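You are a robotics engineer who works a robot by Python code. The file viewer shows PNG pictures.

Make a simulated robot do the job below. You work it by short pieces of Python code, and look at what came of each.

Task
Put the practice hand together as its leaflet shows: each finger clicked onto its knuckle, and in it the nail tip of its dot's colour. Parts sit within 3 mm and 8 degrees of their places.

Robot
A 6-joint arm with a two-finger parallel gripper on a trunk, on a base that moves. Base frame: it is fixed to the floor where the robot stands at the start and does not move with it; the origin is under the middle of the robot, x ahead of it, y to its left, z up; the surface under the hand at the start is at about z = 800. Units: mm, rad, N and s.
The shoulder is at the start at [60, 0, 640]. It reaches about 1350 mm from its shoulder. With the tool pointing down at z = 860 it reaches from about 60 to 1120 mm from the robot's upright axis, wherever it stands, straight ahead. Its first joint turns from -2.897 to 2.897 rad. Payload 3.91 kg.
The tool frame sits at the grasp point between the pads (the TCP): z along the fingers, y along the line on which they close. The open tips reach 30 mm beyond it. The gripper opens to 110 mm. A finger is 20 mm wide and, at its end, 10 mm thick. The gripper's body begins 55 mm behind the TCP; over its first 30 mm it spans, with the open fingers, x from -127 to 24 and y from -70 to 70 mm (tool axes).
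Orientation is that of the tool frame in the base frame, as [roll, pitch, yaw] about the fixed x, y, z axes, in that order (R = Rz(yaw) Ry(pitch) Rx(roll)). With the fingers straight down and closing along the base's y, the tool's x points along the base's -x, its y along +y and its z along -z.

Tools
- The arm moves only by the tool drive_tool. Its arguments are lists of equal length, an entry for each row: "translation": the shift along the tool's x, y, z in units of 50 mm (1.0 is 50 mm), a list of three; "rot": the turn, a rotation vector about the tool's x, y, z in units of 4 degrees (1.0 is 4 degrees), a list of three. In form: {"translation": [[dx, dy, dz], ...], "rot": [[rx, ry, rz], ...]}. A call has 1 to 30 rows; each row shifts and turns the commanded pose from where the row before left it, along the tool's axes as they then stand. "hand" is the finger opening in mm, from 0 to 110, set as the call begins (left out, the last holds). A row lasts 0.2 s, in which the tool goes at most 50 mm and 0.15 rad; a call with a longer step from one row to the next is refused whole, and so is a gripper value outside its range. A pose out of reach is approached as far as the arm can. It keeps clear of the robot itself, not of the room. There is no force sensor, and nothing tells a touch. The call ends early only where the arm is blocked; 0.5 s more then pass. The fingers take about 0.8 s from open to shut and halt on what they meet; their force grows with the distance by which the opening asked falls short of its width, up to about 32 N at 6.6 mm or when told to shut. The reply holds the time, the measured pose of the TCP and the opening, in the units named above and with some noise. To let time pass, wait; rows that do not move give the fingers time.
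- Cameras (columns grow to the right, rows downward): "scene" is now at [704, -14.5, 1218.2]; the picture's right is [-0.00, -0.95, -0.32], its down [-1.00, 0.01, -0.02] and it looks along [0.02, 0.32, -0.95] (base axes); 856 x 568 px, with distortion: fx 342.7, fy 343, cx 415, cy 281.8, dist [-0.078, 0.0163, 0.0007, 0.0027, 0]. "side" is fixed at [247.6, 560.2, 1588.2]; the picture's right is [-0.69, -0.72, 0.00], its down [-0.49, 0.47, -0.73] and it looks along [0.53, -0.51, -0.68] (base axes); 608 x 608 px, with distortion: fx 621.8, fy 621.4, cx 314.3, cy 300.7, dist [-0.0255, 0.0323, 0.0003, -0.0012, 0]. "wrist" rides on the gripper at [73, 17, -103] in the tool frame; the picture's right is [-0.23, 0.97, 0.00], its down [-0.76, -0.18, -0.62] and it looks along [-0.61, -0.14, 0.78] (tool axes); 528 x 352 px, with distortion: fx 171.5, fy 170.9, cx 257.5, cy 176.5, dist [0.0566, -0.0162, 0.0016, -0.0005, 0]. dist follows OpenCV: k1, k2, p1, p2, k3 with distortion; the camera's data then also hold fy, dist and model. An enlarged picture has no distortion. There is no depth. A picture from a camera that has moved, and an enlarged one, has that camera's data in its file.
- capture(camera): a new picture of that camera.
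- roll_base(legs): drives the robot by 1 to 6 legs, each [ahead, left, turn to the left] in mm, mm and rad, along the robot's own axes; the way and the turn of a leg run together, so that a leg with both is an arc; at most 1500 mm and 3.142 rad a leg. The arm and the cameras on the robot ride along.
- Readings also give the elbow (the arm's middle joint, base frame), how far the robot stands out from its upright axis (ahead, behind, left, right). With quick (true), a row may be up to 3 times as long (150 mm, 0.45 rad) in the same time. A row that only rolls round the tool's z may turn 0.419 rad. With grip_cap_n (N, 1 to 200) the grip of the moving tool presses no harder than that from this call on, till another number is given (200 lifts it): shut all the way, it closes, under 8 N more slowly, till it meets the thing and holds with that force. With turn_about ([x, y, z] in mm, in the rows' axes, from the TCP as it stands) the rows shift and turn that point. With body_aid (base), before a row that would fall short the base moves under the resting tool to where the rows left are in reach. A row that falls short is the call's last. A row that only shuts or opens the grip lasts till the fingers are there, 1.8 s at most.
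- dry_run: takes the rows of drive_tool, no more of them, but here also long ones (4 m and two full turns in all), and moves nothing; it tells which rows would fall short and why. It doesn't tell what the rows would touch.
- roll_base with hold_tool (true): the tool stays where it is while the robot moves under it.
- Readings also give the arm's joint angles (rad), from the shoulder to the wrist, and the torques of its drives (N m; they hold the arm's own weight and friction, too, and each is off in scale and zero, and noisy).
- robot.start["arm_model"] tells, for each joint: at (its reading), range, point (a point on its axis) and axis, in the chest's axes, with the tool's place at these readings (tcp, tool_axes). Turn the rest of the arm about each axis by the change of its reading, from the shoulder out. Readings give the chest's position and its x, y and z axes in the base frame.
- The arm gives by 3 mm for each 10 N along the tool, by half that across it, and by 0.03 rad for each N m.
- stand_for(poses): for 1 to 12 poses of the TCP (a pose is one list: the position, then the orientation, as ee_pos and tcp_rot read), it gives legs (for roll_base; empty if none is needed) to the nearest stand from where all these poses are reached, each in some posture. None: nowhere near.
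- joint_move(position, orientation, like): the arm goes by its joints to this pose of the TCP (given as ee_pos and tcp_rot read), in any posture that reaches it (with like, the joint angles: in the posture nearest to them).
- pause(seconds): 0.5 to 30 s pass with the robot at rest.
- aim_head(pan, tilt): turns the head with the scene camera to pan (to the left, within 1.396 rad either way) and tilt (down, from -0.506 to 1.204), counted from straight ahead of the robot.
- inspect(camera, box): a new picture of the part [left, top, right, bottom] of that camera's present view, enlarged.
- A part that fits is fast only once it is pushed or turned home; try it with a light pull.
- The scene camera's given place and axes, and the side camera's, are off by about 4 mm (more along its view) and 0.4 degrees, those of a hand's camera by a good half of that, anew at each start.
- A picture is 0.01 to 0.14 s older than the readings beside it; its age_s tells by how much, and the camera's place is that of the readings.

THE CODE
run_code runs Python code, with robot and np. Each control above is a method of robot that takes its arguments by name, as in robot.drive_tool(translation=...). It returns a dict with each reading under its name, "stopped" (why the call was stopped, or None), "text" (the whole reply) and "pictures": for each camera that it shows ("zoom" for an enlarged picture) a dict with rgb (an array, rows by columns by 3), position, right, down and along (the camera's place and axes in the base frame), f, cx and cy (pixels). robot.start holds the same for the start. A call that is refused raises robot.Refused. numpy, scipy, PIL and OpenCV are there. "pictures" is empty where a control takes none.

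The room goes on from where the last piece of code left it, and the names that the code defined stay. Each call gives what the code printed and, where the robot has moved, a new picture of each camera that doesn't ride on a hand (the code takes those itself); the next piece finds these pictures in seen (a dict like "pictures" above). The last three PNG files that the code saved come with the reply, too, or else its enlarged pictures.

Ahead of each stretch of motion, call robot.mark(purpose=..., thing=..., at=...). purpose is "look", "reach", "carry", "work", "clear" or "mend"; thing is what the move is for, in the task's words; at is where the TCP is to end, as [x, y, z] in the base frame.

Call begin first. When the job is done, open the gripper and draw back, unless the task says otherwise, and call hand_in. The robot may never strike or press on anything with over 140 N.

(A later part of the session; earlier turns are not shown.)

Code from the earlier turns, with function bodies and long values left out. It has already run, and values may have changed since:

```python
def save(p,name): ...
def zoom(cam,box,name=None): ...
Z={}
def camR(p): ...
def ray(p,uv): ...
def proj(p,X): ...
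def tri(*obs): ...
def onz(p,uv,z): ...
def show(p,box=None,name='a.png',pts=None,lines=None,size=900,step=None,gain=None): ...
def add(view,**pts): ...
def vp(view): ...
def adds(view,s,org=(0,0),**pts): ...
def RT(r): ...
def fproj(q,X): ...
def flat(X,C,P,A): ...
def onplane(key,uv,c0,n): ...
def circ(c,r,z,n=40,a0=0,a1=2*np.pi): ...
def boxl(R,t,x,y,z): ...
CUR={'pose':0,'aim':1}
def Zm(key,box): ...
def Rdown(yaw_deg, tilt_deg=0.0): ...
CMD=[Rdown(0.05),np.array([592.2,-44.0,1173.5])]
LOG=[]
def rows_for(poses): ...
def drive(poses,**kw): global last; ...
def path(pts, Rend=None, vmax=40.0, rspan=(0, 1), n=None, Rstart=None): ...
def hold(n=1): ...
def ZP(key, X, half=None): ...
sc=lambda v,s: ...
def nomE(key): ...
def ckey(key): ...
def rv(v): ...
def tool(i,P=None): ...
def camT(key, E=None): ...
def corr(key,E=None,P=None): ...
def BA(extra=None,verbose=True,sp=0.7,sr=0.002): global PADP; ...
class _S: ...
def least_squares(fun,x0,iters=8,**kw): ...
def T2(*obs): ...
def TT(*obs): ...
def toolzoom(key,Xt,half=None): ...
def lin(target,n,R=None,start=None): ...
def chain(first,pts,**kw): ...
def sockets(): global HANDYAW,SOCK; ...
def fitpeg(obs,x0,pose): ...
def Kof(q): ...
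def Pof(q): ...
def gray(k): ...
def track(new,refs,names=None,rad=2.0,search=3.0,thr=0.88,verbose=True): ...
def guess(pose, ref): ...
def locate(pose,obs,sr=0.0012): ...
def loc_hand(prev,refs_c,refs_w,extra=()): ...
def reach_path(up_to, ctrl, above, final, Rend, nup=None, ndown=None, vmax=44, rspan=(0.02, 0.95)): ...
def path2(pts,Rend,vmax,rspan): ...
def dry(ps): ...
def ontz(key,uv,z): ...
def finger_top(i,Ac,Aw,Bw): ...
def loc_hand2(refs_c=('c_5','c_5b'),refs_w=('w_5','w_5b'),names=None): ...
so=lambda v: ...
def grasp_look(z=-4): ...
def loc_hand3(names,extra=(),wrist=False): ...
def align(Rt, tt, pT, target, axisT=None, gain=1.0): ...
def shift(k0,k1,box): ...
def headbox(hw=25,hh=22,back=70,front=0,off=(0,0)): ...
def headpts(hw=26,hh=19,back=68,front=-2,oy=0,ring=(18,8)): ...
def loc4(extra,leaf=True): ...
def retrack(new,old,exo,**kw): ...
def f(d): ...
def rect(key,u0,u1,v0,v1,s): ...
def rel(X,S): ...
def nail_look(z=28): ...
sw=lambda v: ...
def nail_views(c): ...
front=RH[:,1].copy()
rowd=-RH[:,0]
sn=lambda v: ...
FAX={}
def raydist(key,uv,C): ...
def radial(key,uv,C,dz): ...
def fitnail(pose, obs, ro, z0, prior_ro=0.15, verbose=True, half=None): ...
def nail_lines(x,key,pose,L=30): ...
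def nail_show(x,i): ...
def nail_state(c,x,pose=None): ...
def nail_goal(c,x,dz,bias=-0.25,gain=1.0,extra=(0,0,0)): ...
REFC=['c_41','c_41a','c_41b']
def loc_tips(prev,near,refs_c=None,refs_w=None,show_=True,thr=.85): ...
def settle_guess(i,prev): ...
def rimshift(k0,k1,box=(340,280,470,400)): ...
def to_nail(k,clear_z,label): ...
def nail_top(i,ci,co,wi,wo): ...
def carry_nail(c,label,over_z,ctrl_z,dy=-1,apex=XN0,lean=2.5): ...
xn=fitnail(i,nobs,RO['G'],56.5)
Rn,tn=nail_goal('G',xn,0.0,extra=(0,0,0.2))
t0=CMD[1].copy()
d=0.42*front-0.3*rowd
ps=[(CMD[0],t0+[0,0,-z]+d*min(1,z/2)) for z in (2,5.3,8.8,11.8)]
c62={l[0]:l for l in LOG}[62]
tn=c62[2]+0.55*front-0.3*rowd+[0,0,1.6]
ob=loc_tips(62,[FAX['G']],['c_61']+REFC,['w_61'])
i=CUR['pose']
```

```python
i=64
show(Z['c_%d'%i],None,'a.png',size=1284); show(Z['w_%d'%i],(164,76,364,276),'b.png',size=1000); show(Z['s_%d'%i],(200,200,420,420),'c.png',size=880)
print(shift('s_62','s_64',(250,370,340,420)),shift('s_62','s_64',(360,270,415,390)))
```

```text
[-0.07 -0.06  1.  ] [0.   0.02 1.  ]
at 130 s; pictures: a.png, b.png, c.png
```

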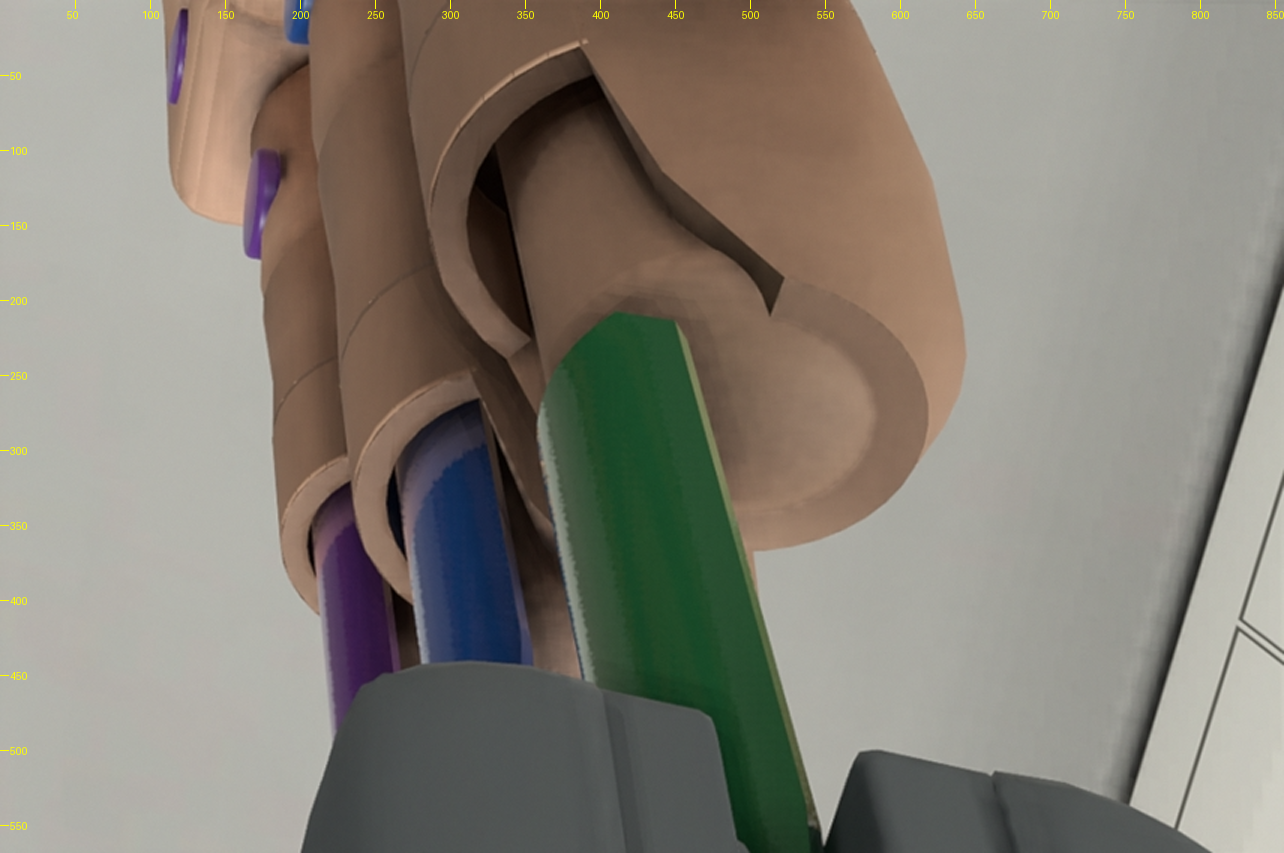

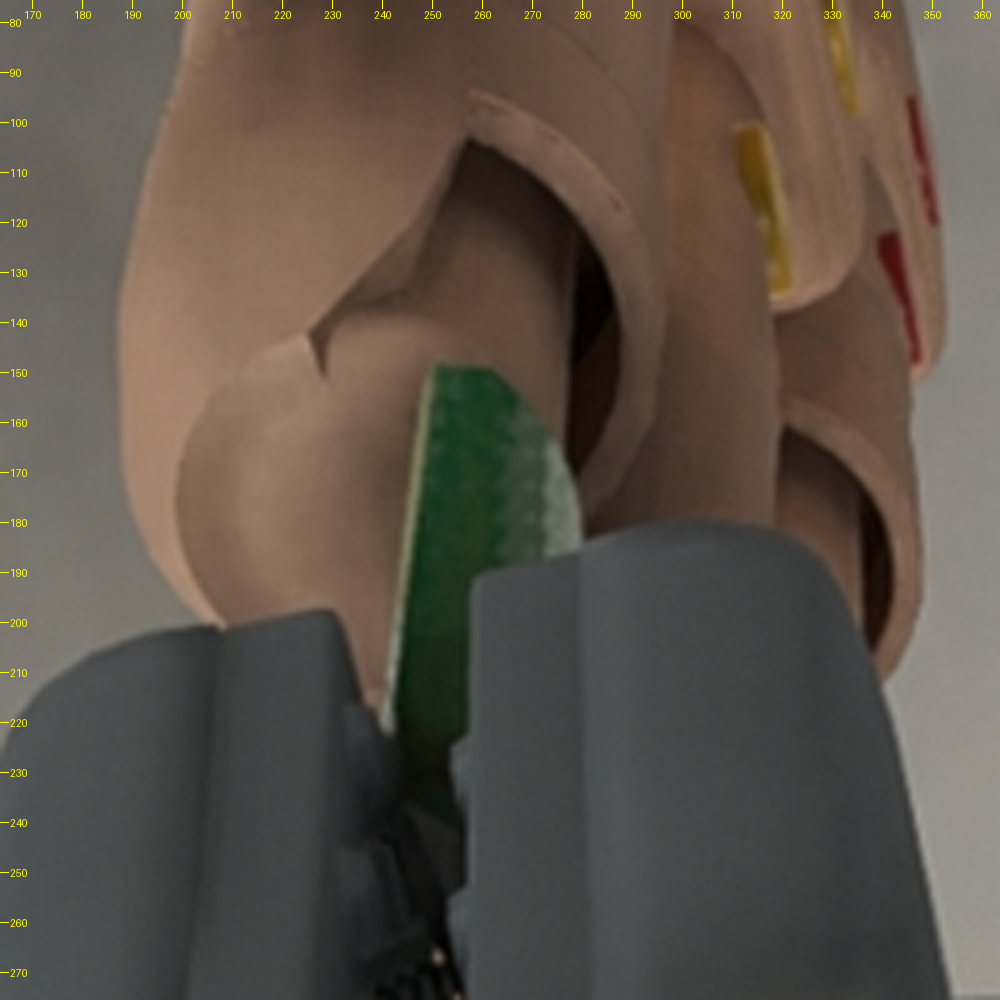

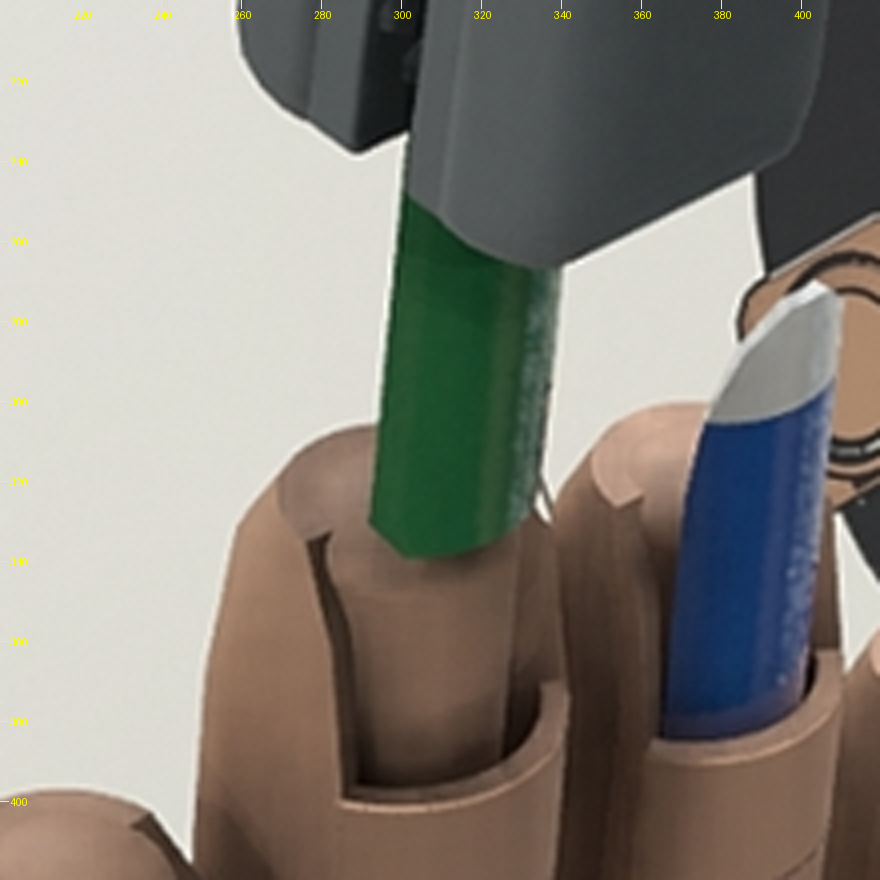

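```python
i=64; C,Wk,S='c_64','w_64','s_64'; XG0=xn.copy()
nobs=[('ctop',C,sc((675,321),1.5),-1),('cbot',C,sc((616,311),1.5),-1),('edge',C,sc((802,790),1.5),-1),('edge',C,sc((739,550),1.5),-1),('sil',C,sc((538,425),1.5),0),('sil',C,sc((583,675),1.5),0),('arc',C,sc((562,358),1.5),0),
('ctop',Wk,sn((435,366)),1),('cbot',Wk,sn((483,367)),1),('edge',Wk,sn((393,720)),1),('sil',Wk,sn((582,530)),0),('sil',Wk,sn((582,548)),0),('arc',Wk,sn((538,408)),0),
('cbot',S,so((406,557)),-1),('edge',S,so((405,200)),-1),('edge',S,so((371,515)),-1),('arc',S,so((475,549)),0),('sil',S,so((543,470)),0),('sil',S,so((563,275)),0)]
xn=fitnail(i,nobs,7.77,55.8,prior_ro=.05,half=(.95,.69,2.09)); nail_state('G',xn); nail_show(xn,i)
```

```text
nail origin [-0.23 -4.76 55.9 ] rot deg [-2.05 -0.05 -0.73] ro,al,al2,ch [7.76 0.94 0.69 2.1 ] 
 sd [0.06 0.06 0.1 ] [0.17 0.35 0.33] [0.05 0.01 0.01 0.1 ] 
 res [-0.  -0.   0.  -0.5  0.6  0.5 -0.1 -1.  -1.3  0.4  0.8 -1.  -0.6 -0.5  1.5  0.3  0.7 -0.1 -0.   0.3  1.3  0.3  0.4  0.   1.  -0.2  0.2 -0.   0.1
 -0.2  0.1  0.2  0.1 -0.  -0.3 -0.4  0.1 -0.3 -0.1  0.1]
 apex at end [-0.13  3.   55.62] apex at grip [-0.11  1.96 26.74]
nail end: along row 0.23  front -0.64  above tip 1.77 | rot (hand axes) deg [ 0.14 -0.6  -0.18]
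at 130 s; pictures: a.png, b.png, c.png
```

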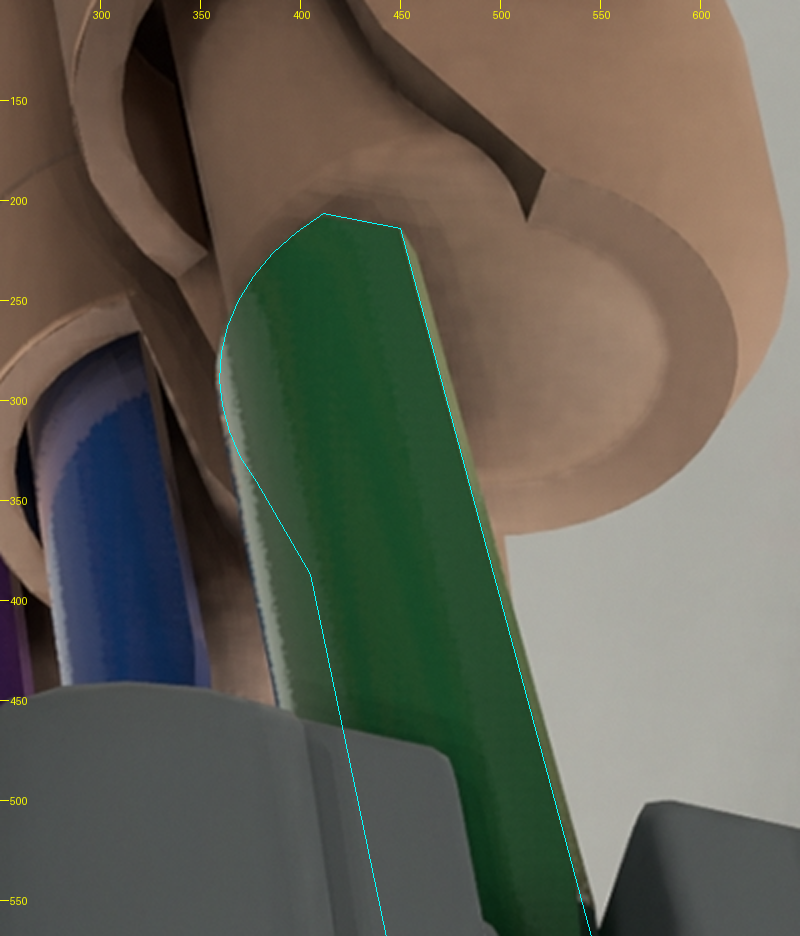

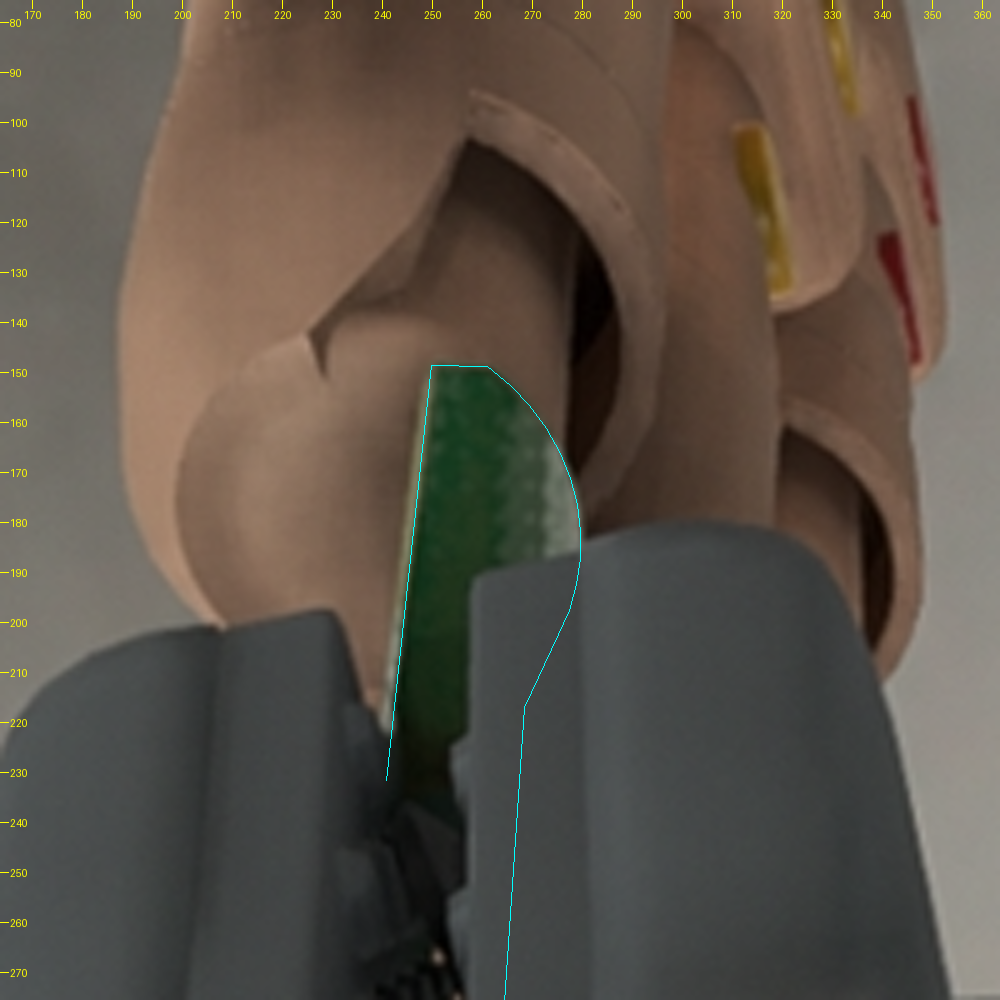

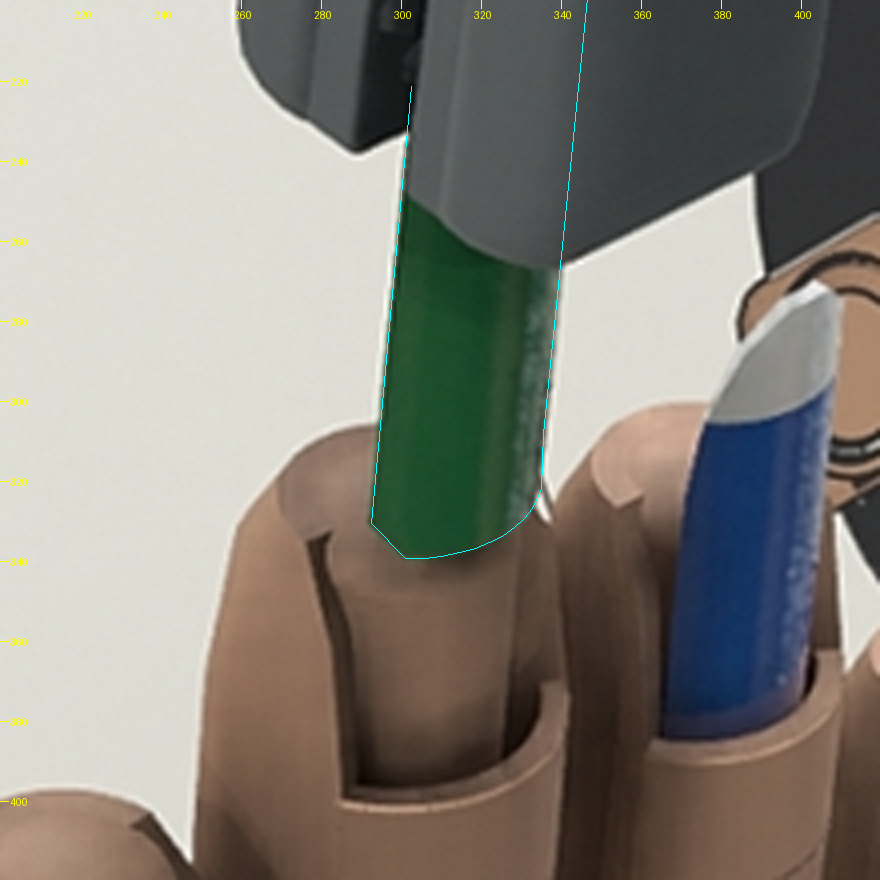

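```python
t0=CMD[1].copy(); d=0.55*front-0.2*rowd
ps=[(CMD[0],t0+[0,0,-z]+d) for z in (0.4,2.6,6.3)]
robot.mark(purpose='work',thing='green nail tip',at=(t0+[0,0,-21]).round().tolist())
drive(ps)
if last['ee_pos'][2]-CMD[1][2]<6.5:
    ob=loc_tips(64,[FAX['G']+[0,0,-5]],['c_61']+REFC,['w_61'])
    nail_state('G',xn); i=CUR['pose']; ZP('s_%d'%i,FAX['G']+[0,0,5],45); nail_show(xn,i)
```

```text
pose 65 t 131.3 stopped None pos [ 694.2    6.3 1102.3] meas-cmd [ 0.4  -0.39  4.24] rot err deg [-0.28 -0.01  0.17] w 2.1 tq [-0.05, -27.49, 0.6, -20.56, 0.05, -0.24, 0.54]
located 65 [ 693.47    7.26 1101.87] true-cmd [-0.33  0.56  3.81] [-0.42 -0.03  0.43] n 17 res 1.48 23.59
located 65 [ 693.49    7.24 1101.85] true-cmd [-0.31  0.55  3.79] [-0.37 -0.02  0.37] n 17 res 1.14 4.34
[('bPBo', 'c'), ('tGAo', 'c'), ('tGAi', 'c'), ('bGAo', 'c'), ('bBAo', 'c'), ('tGBi', 'c'), ('bPBo', 'c'), ('tGAo', 'c'), ('tGAi', 'c'), ('bGAo', 'c'), ('bBAo', 'c'), ('tGBi', 'c'), ('tGBo', 'w'), ('tGBi', 'w'), ('bGBi', 'w'), ('L2', 'w'), ('L5', 'w')]
nail end: along row -0.38  front 0.27  above tip -4.13 | rot (hand axes) deg [ 0.14 -0.63 -0.21]
at 131 s; pictures: scene, side, a.png, b.png, c.png
```

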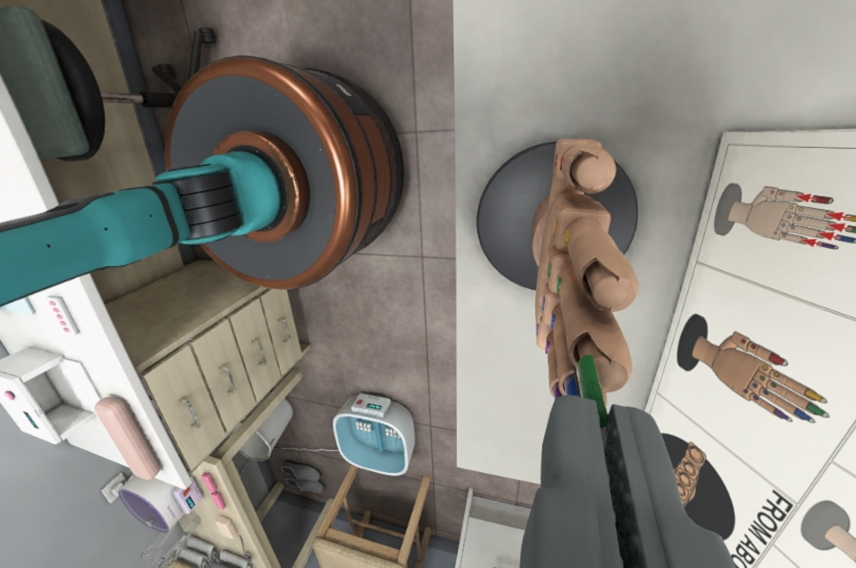

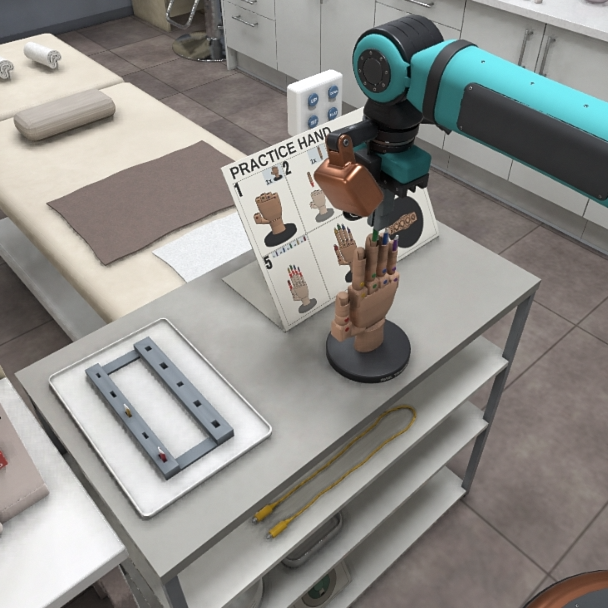

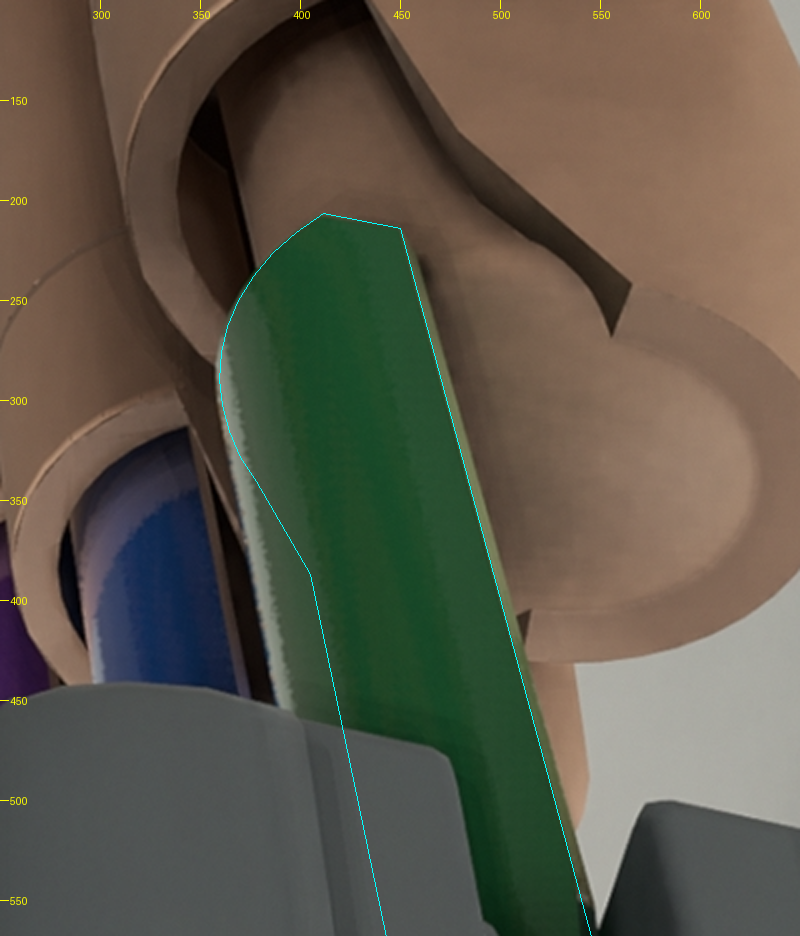

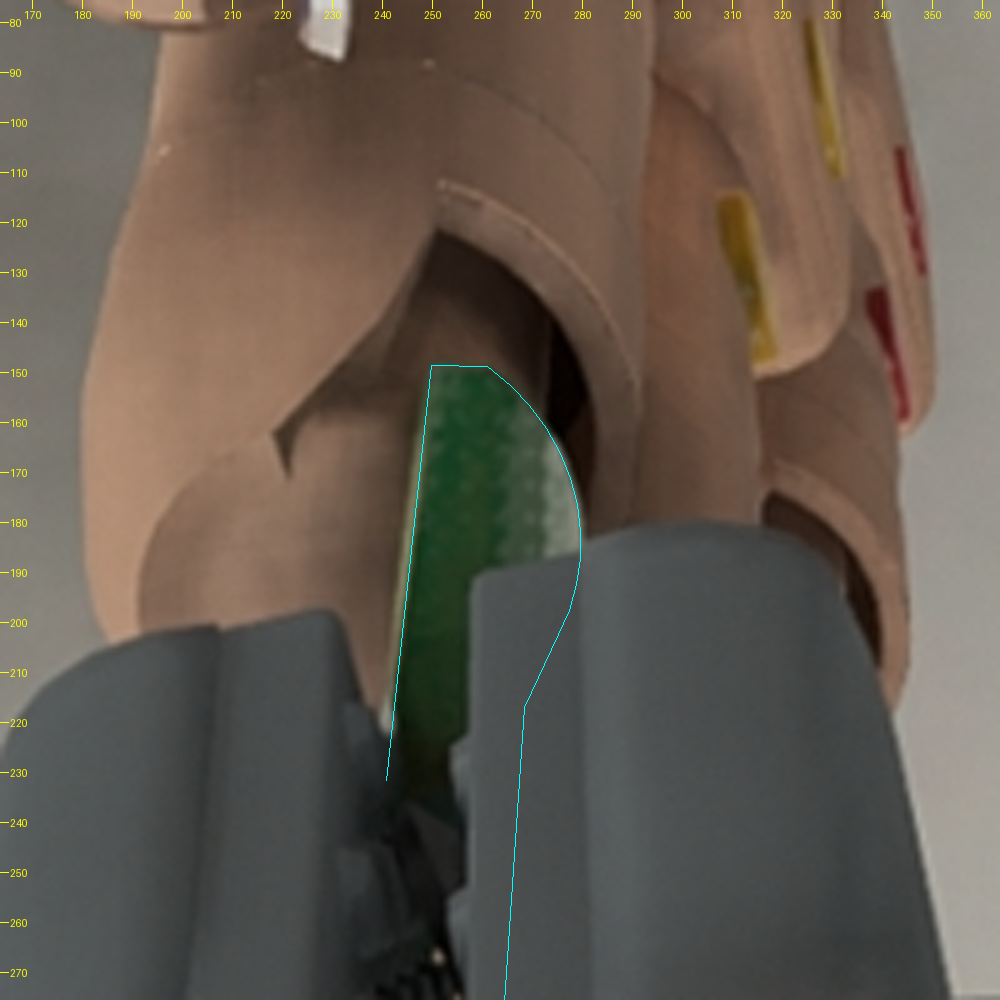

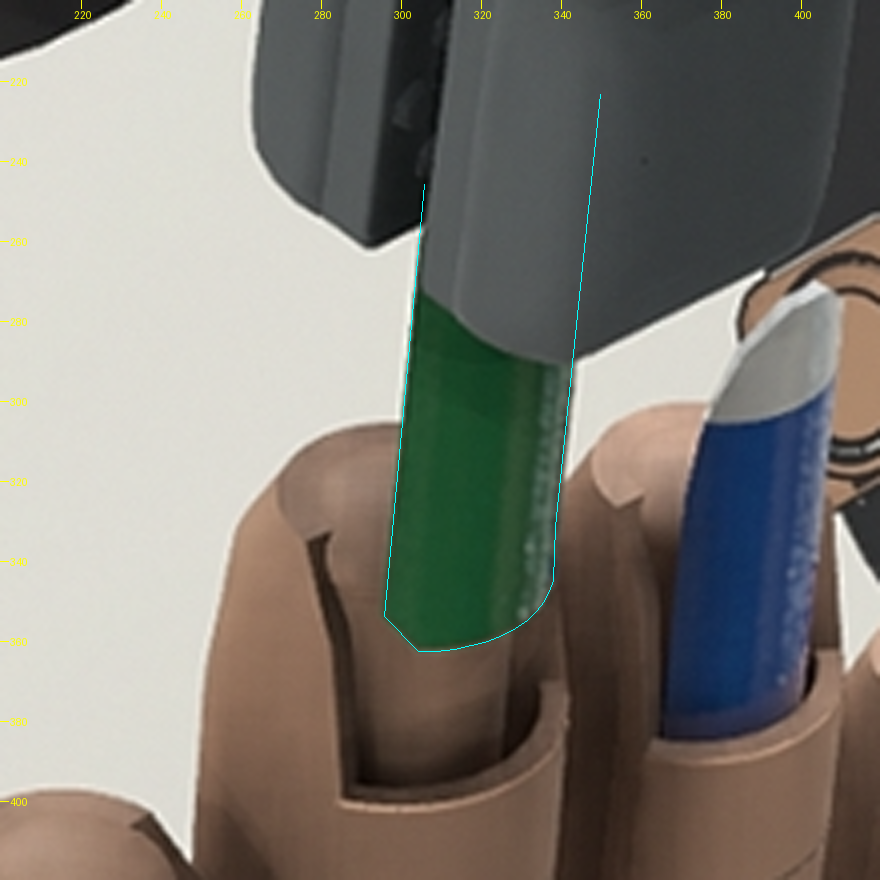

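```python
t0=CMD[1].copy(); d=-0.42*front+0.3*rowd
ps=[(CMD[0],t0+[0,0,-z]+d*min(1,z/5)) for z in (2.5,5.5,7.9)]
drive(ps)
if last['ee_pos'][2]-CMD[1][2]<6.5:
    ob=loc_tips(65,[FAX['G']+[0,0,-5]],['c_61']+REFC,['w_61'])
    nail_state('G',xn); i=CUR['pose']; ZP('s_%d'%i,FAX['G']+[0,0,5],45); nail_show(xn,i)
```

```text
pose 66 t 132.4 stopped None pos [ 693.8    7.2 1093.6] meas-cmd [-0.44  0.24  3.44] rot err deg [-0.28 -0.01  0.17] w 2.1 tq [-0.16, -27.86, 0.77, -20.8, -0.05, -0.35, 0.52]
located 66 [ 694.     8.7 1094.1] true-cmd [-0.24  1.74  3.94] [-1.76 -0.01  2.6 ] n 15 res 5.07 17.07
located 66 [ 694.04    8.82 1094.17] true-cmd [-0.2   1.86  4.02] [-1.85  0.02  2.63] n 13 res 2.94 17.03
[('bPBo', 'c'), ('tGAi', 'c'), ('bGAo', 'c'), ('bBAo', 'c'), ('tGAo', 'c'), ('bPBo', 'c'), ('tGAi', 'c'), ('bGAo', 'c'), ('bBAo', 'c'), ('tGAo', 'c'), ('bGBi', 'w'), ('L2', 'w'), ('L5', 'w')]
nail end: along row -0.23  front -0.23  above tip -11.81 | rot (hand axes) deg [ 0.19  0.85 -2.47]
at 132 s; pictures: scene, side, a.png, b.png, c.png
```

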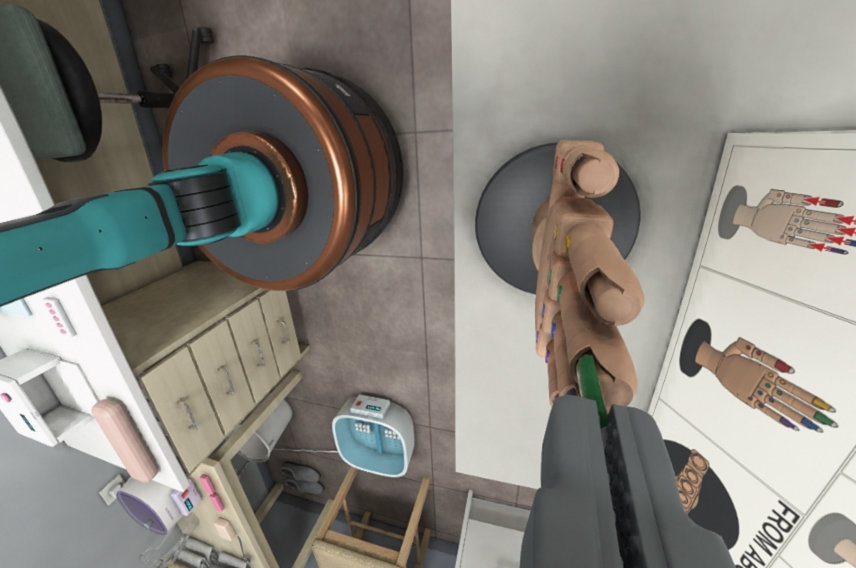

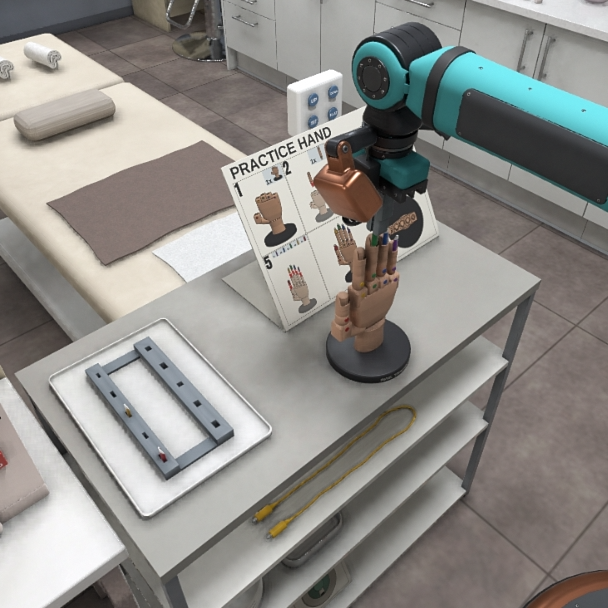

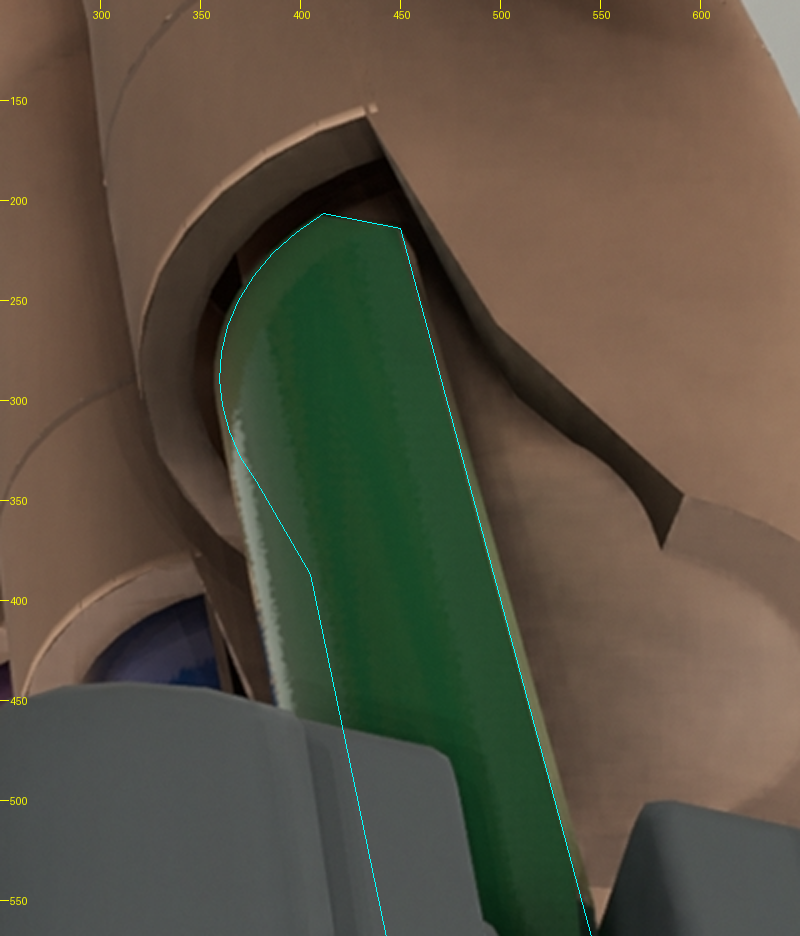

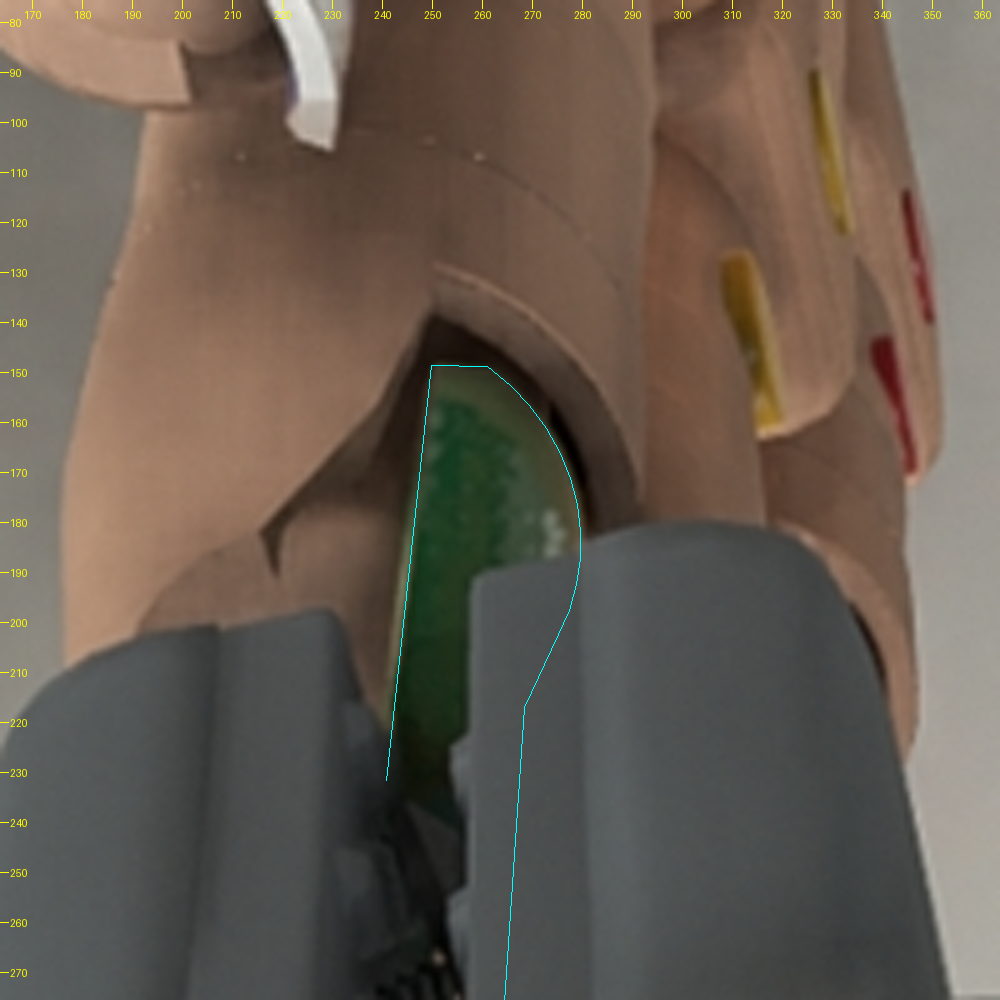

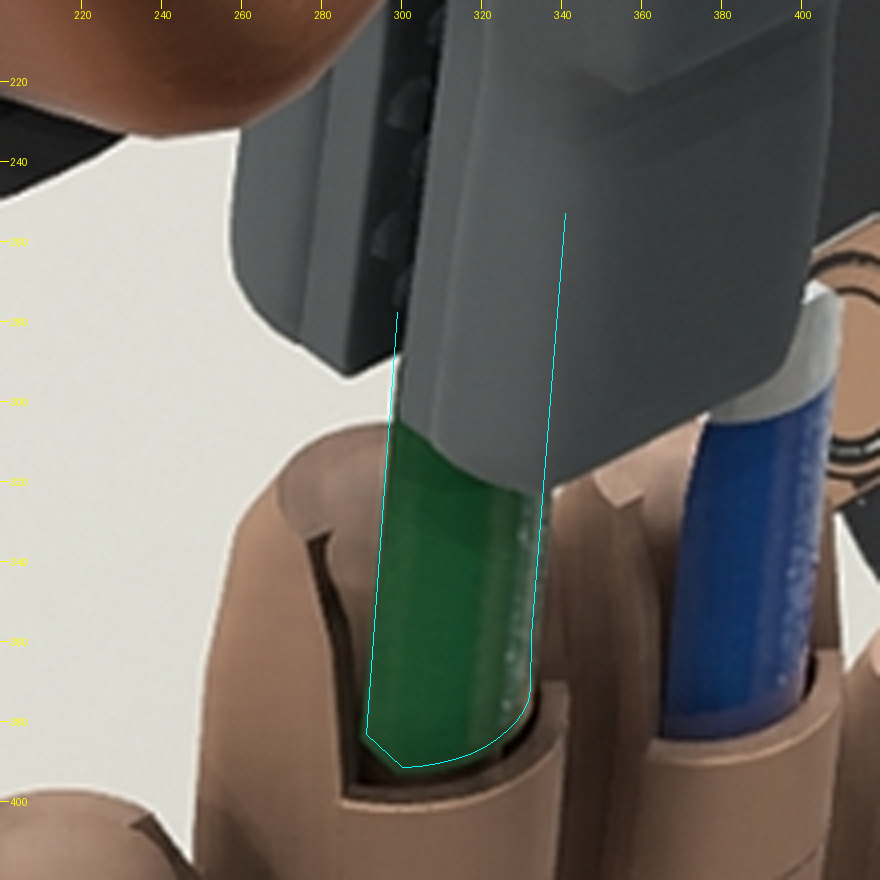

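```python
guess(66,65); nail_state('G',xn)
t0=CMD[1].copy()
ps=[(CMD[0],t0+[0,0,-z]) for z in (2.5,5.5,8.3,10.8,12.5,13.4,13.4)]
drive(ps)
i=CUR['pose']; guess(i,66); nail_views('G')
```

```text
nail end: along row -0.08  front -0.15  above tip -12.03 | rot (hand axes) deg [ 0.14 -0.63 -0.21]
pose 67 t 134.0 stopped None pos [ 692.9    8.6 1083.3] meas-cmd [-1.34  1.64  6.54] rot err deg [-0.36 -0.23  0.22] w 2.1 tq [-0.46, -23.68, 0.62, -16.04, 0.0, 0.06, 0.57]
at 134 s; pictures: scene, side, a.png, b.png, c.png
```

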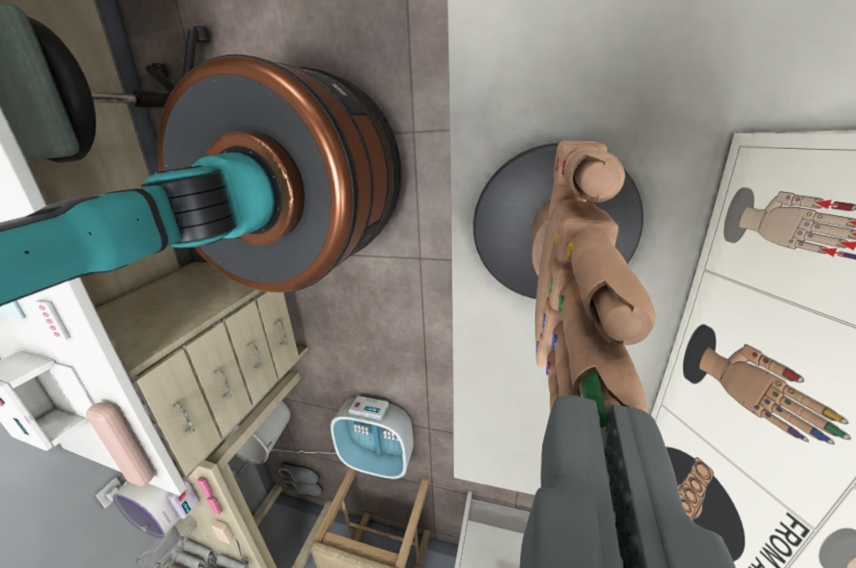

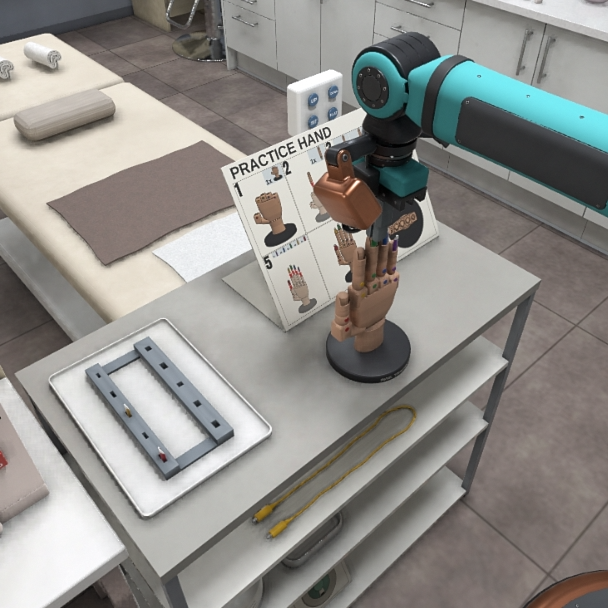

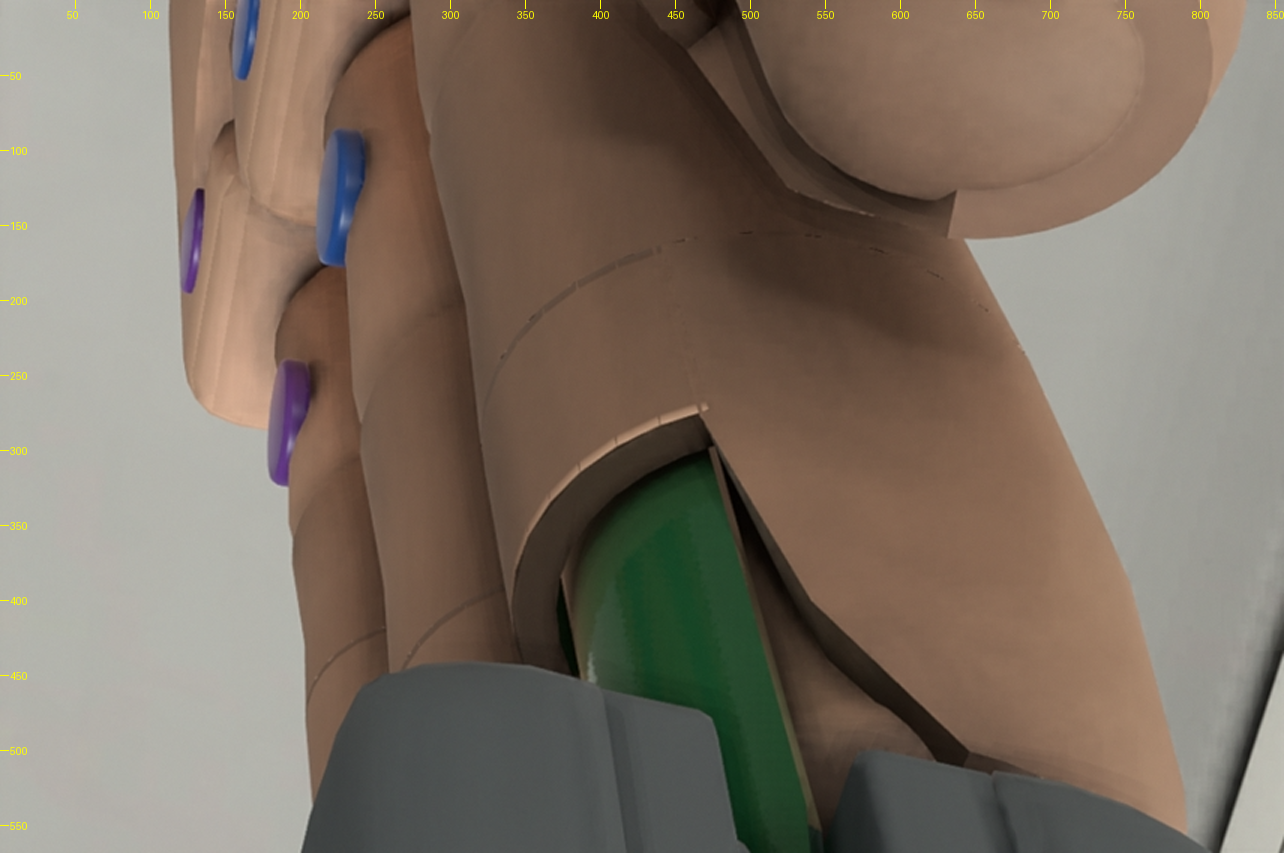

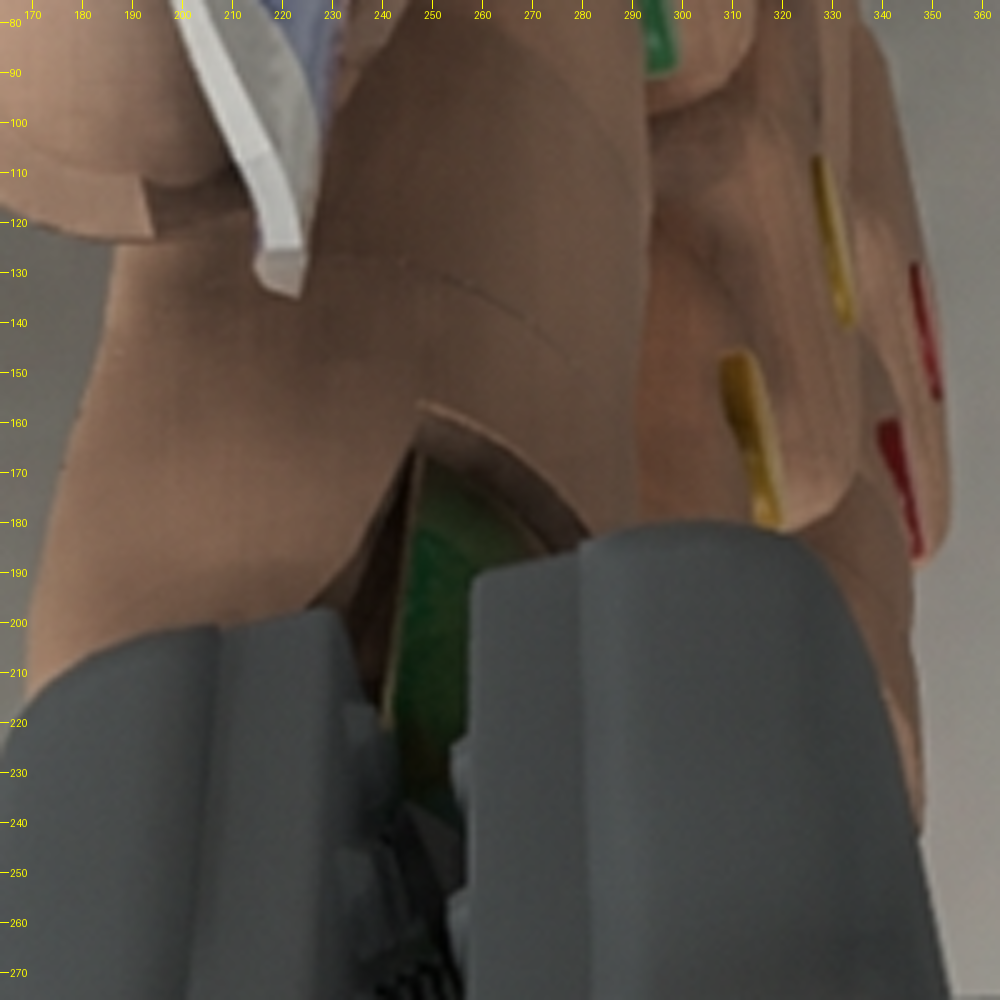

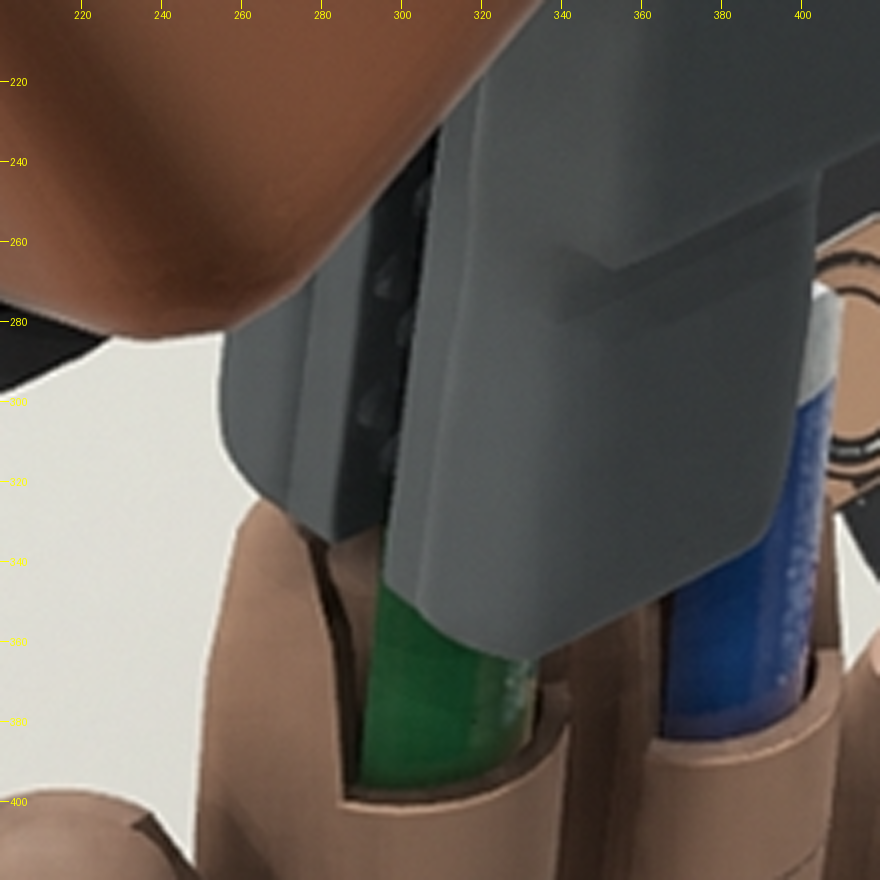

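```python
robot.mark(purpose='clear',thing='green nail tip',at=(CMD[1]+[0,0,8]).round().tolist())
drive([(CMD[0],CMD[1]+[0,0,1.2]),(CMD[0],CMD[1]+[0,0,2.3])],hand=20)
if last['width']>15:
    OFFR=np.array([-0.5,0.4,3.3])
    to_nail('r',1110,'red nail tip')
```

```text
pose 68 t 134.7 stopped None pos [ 694.3    5.8 1082. ] meas-cmd [ 0.06 -1.16  2.94] rot err deg [-0.11 -0.02  0.23] w 20.1 tq [-0.98, -27.46, 0.58, -20.68, 0.08, -0.18, 0.52]
[[ 694.    7. 1091.]
 [ 694.    7. 1110.]
 [ 696.   29. 1126.]
 [ 701.   61. 1128.]
 [ 706.   96. 1125.]
 [ 711.  134. 1116.]
 [ 717.  173. 1103.]
 [ 723.  212. 1086.]
 [ 729.  249. 1066.]
 [ 734.  284. 1041.]
 [ 739.  315. 1014.]
 [ 744.  340.  984.]
 [ 747.  358.  954.]
 [ 749.  369.  923.]
 [ 750.  374.  896.]
 [ 750.  374.  879.]
 [ 750.  374.  868.]
 [ 750.  374.  862.]
 [ 750.  374.  861.]]
19 every row is in reach
pose 69 t 139.4 stopped None pos [748.2 374.6 863.9] meas-cmd [-1.77  0.97  3.1 ] rot err deg [-0.26  0.02 -0.27] w 20.1 tq [1.37, -43.69, 0.88, -21.17, -0.02, -0.15, 0.51]
at 139 s; pictures: scene, side, a.png, b.png
```

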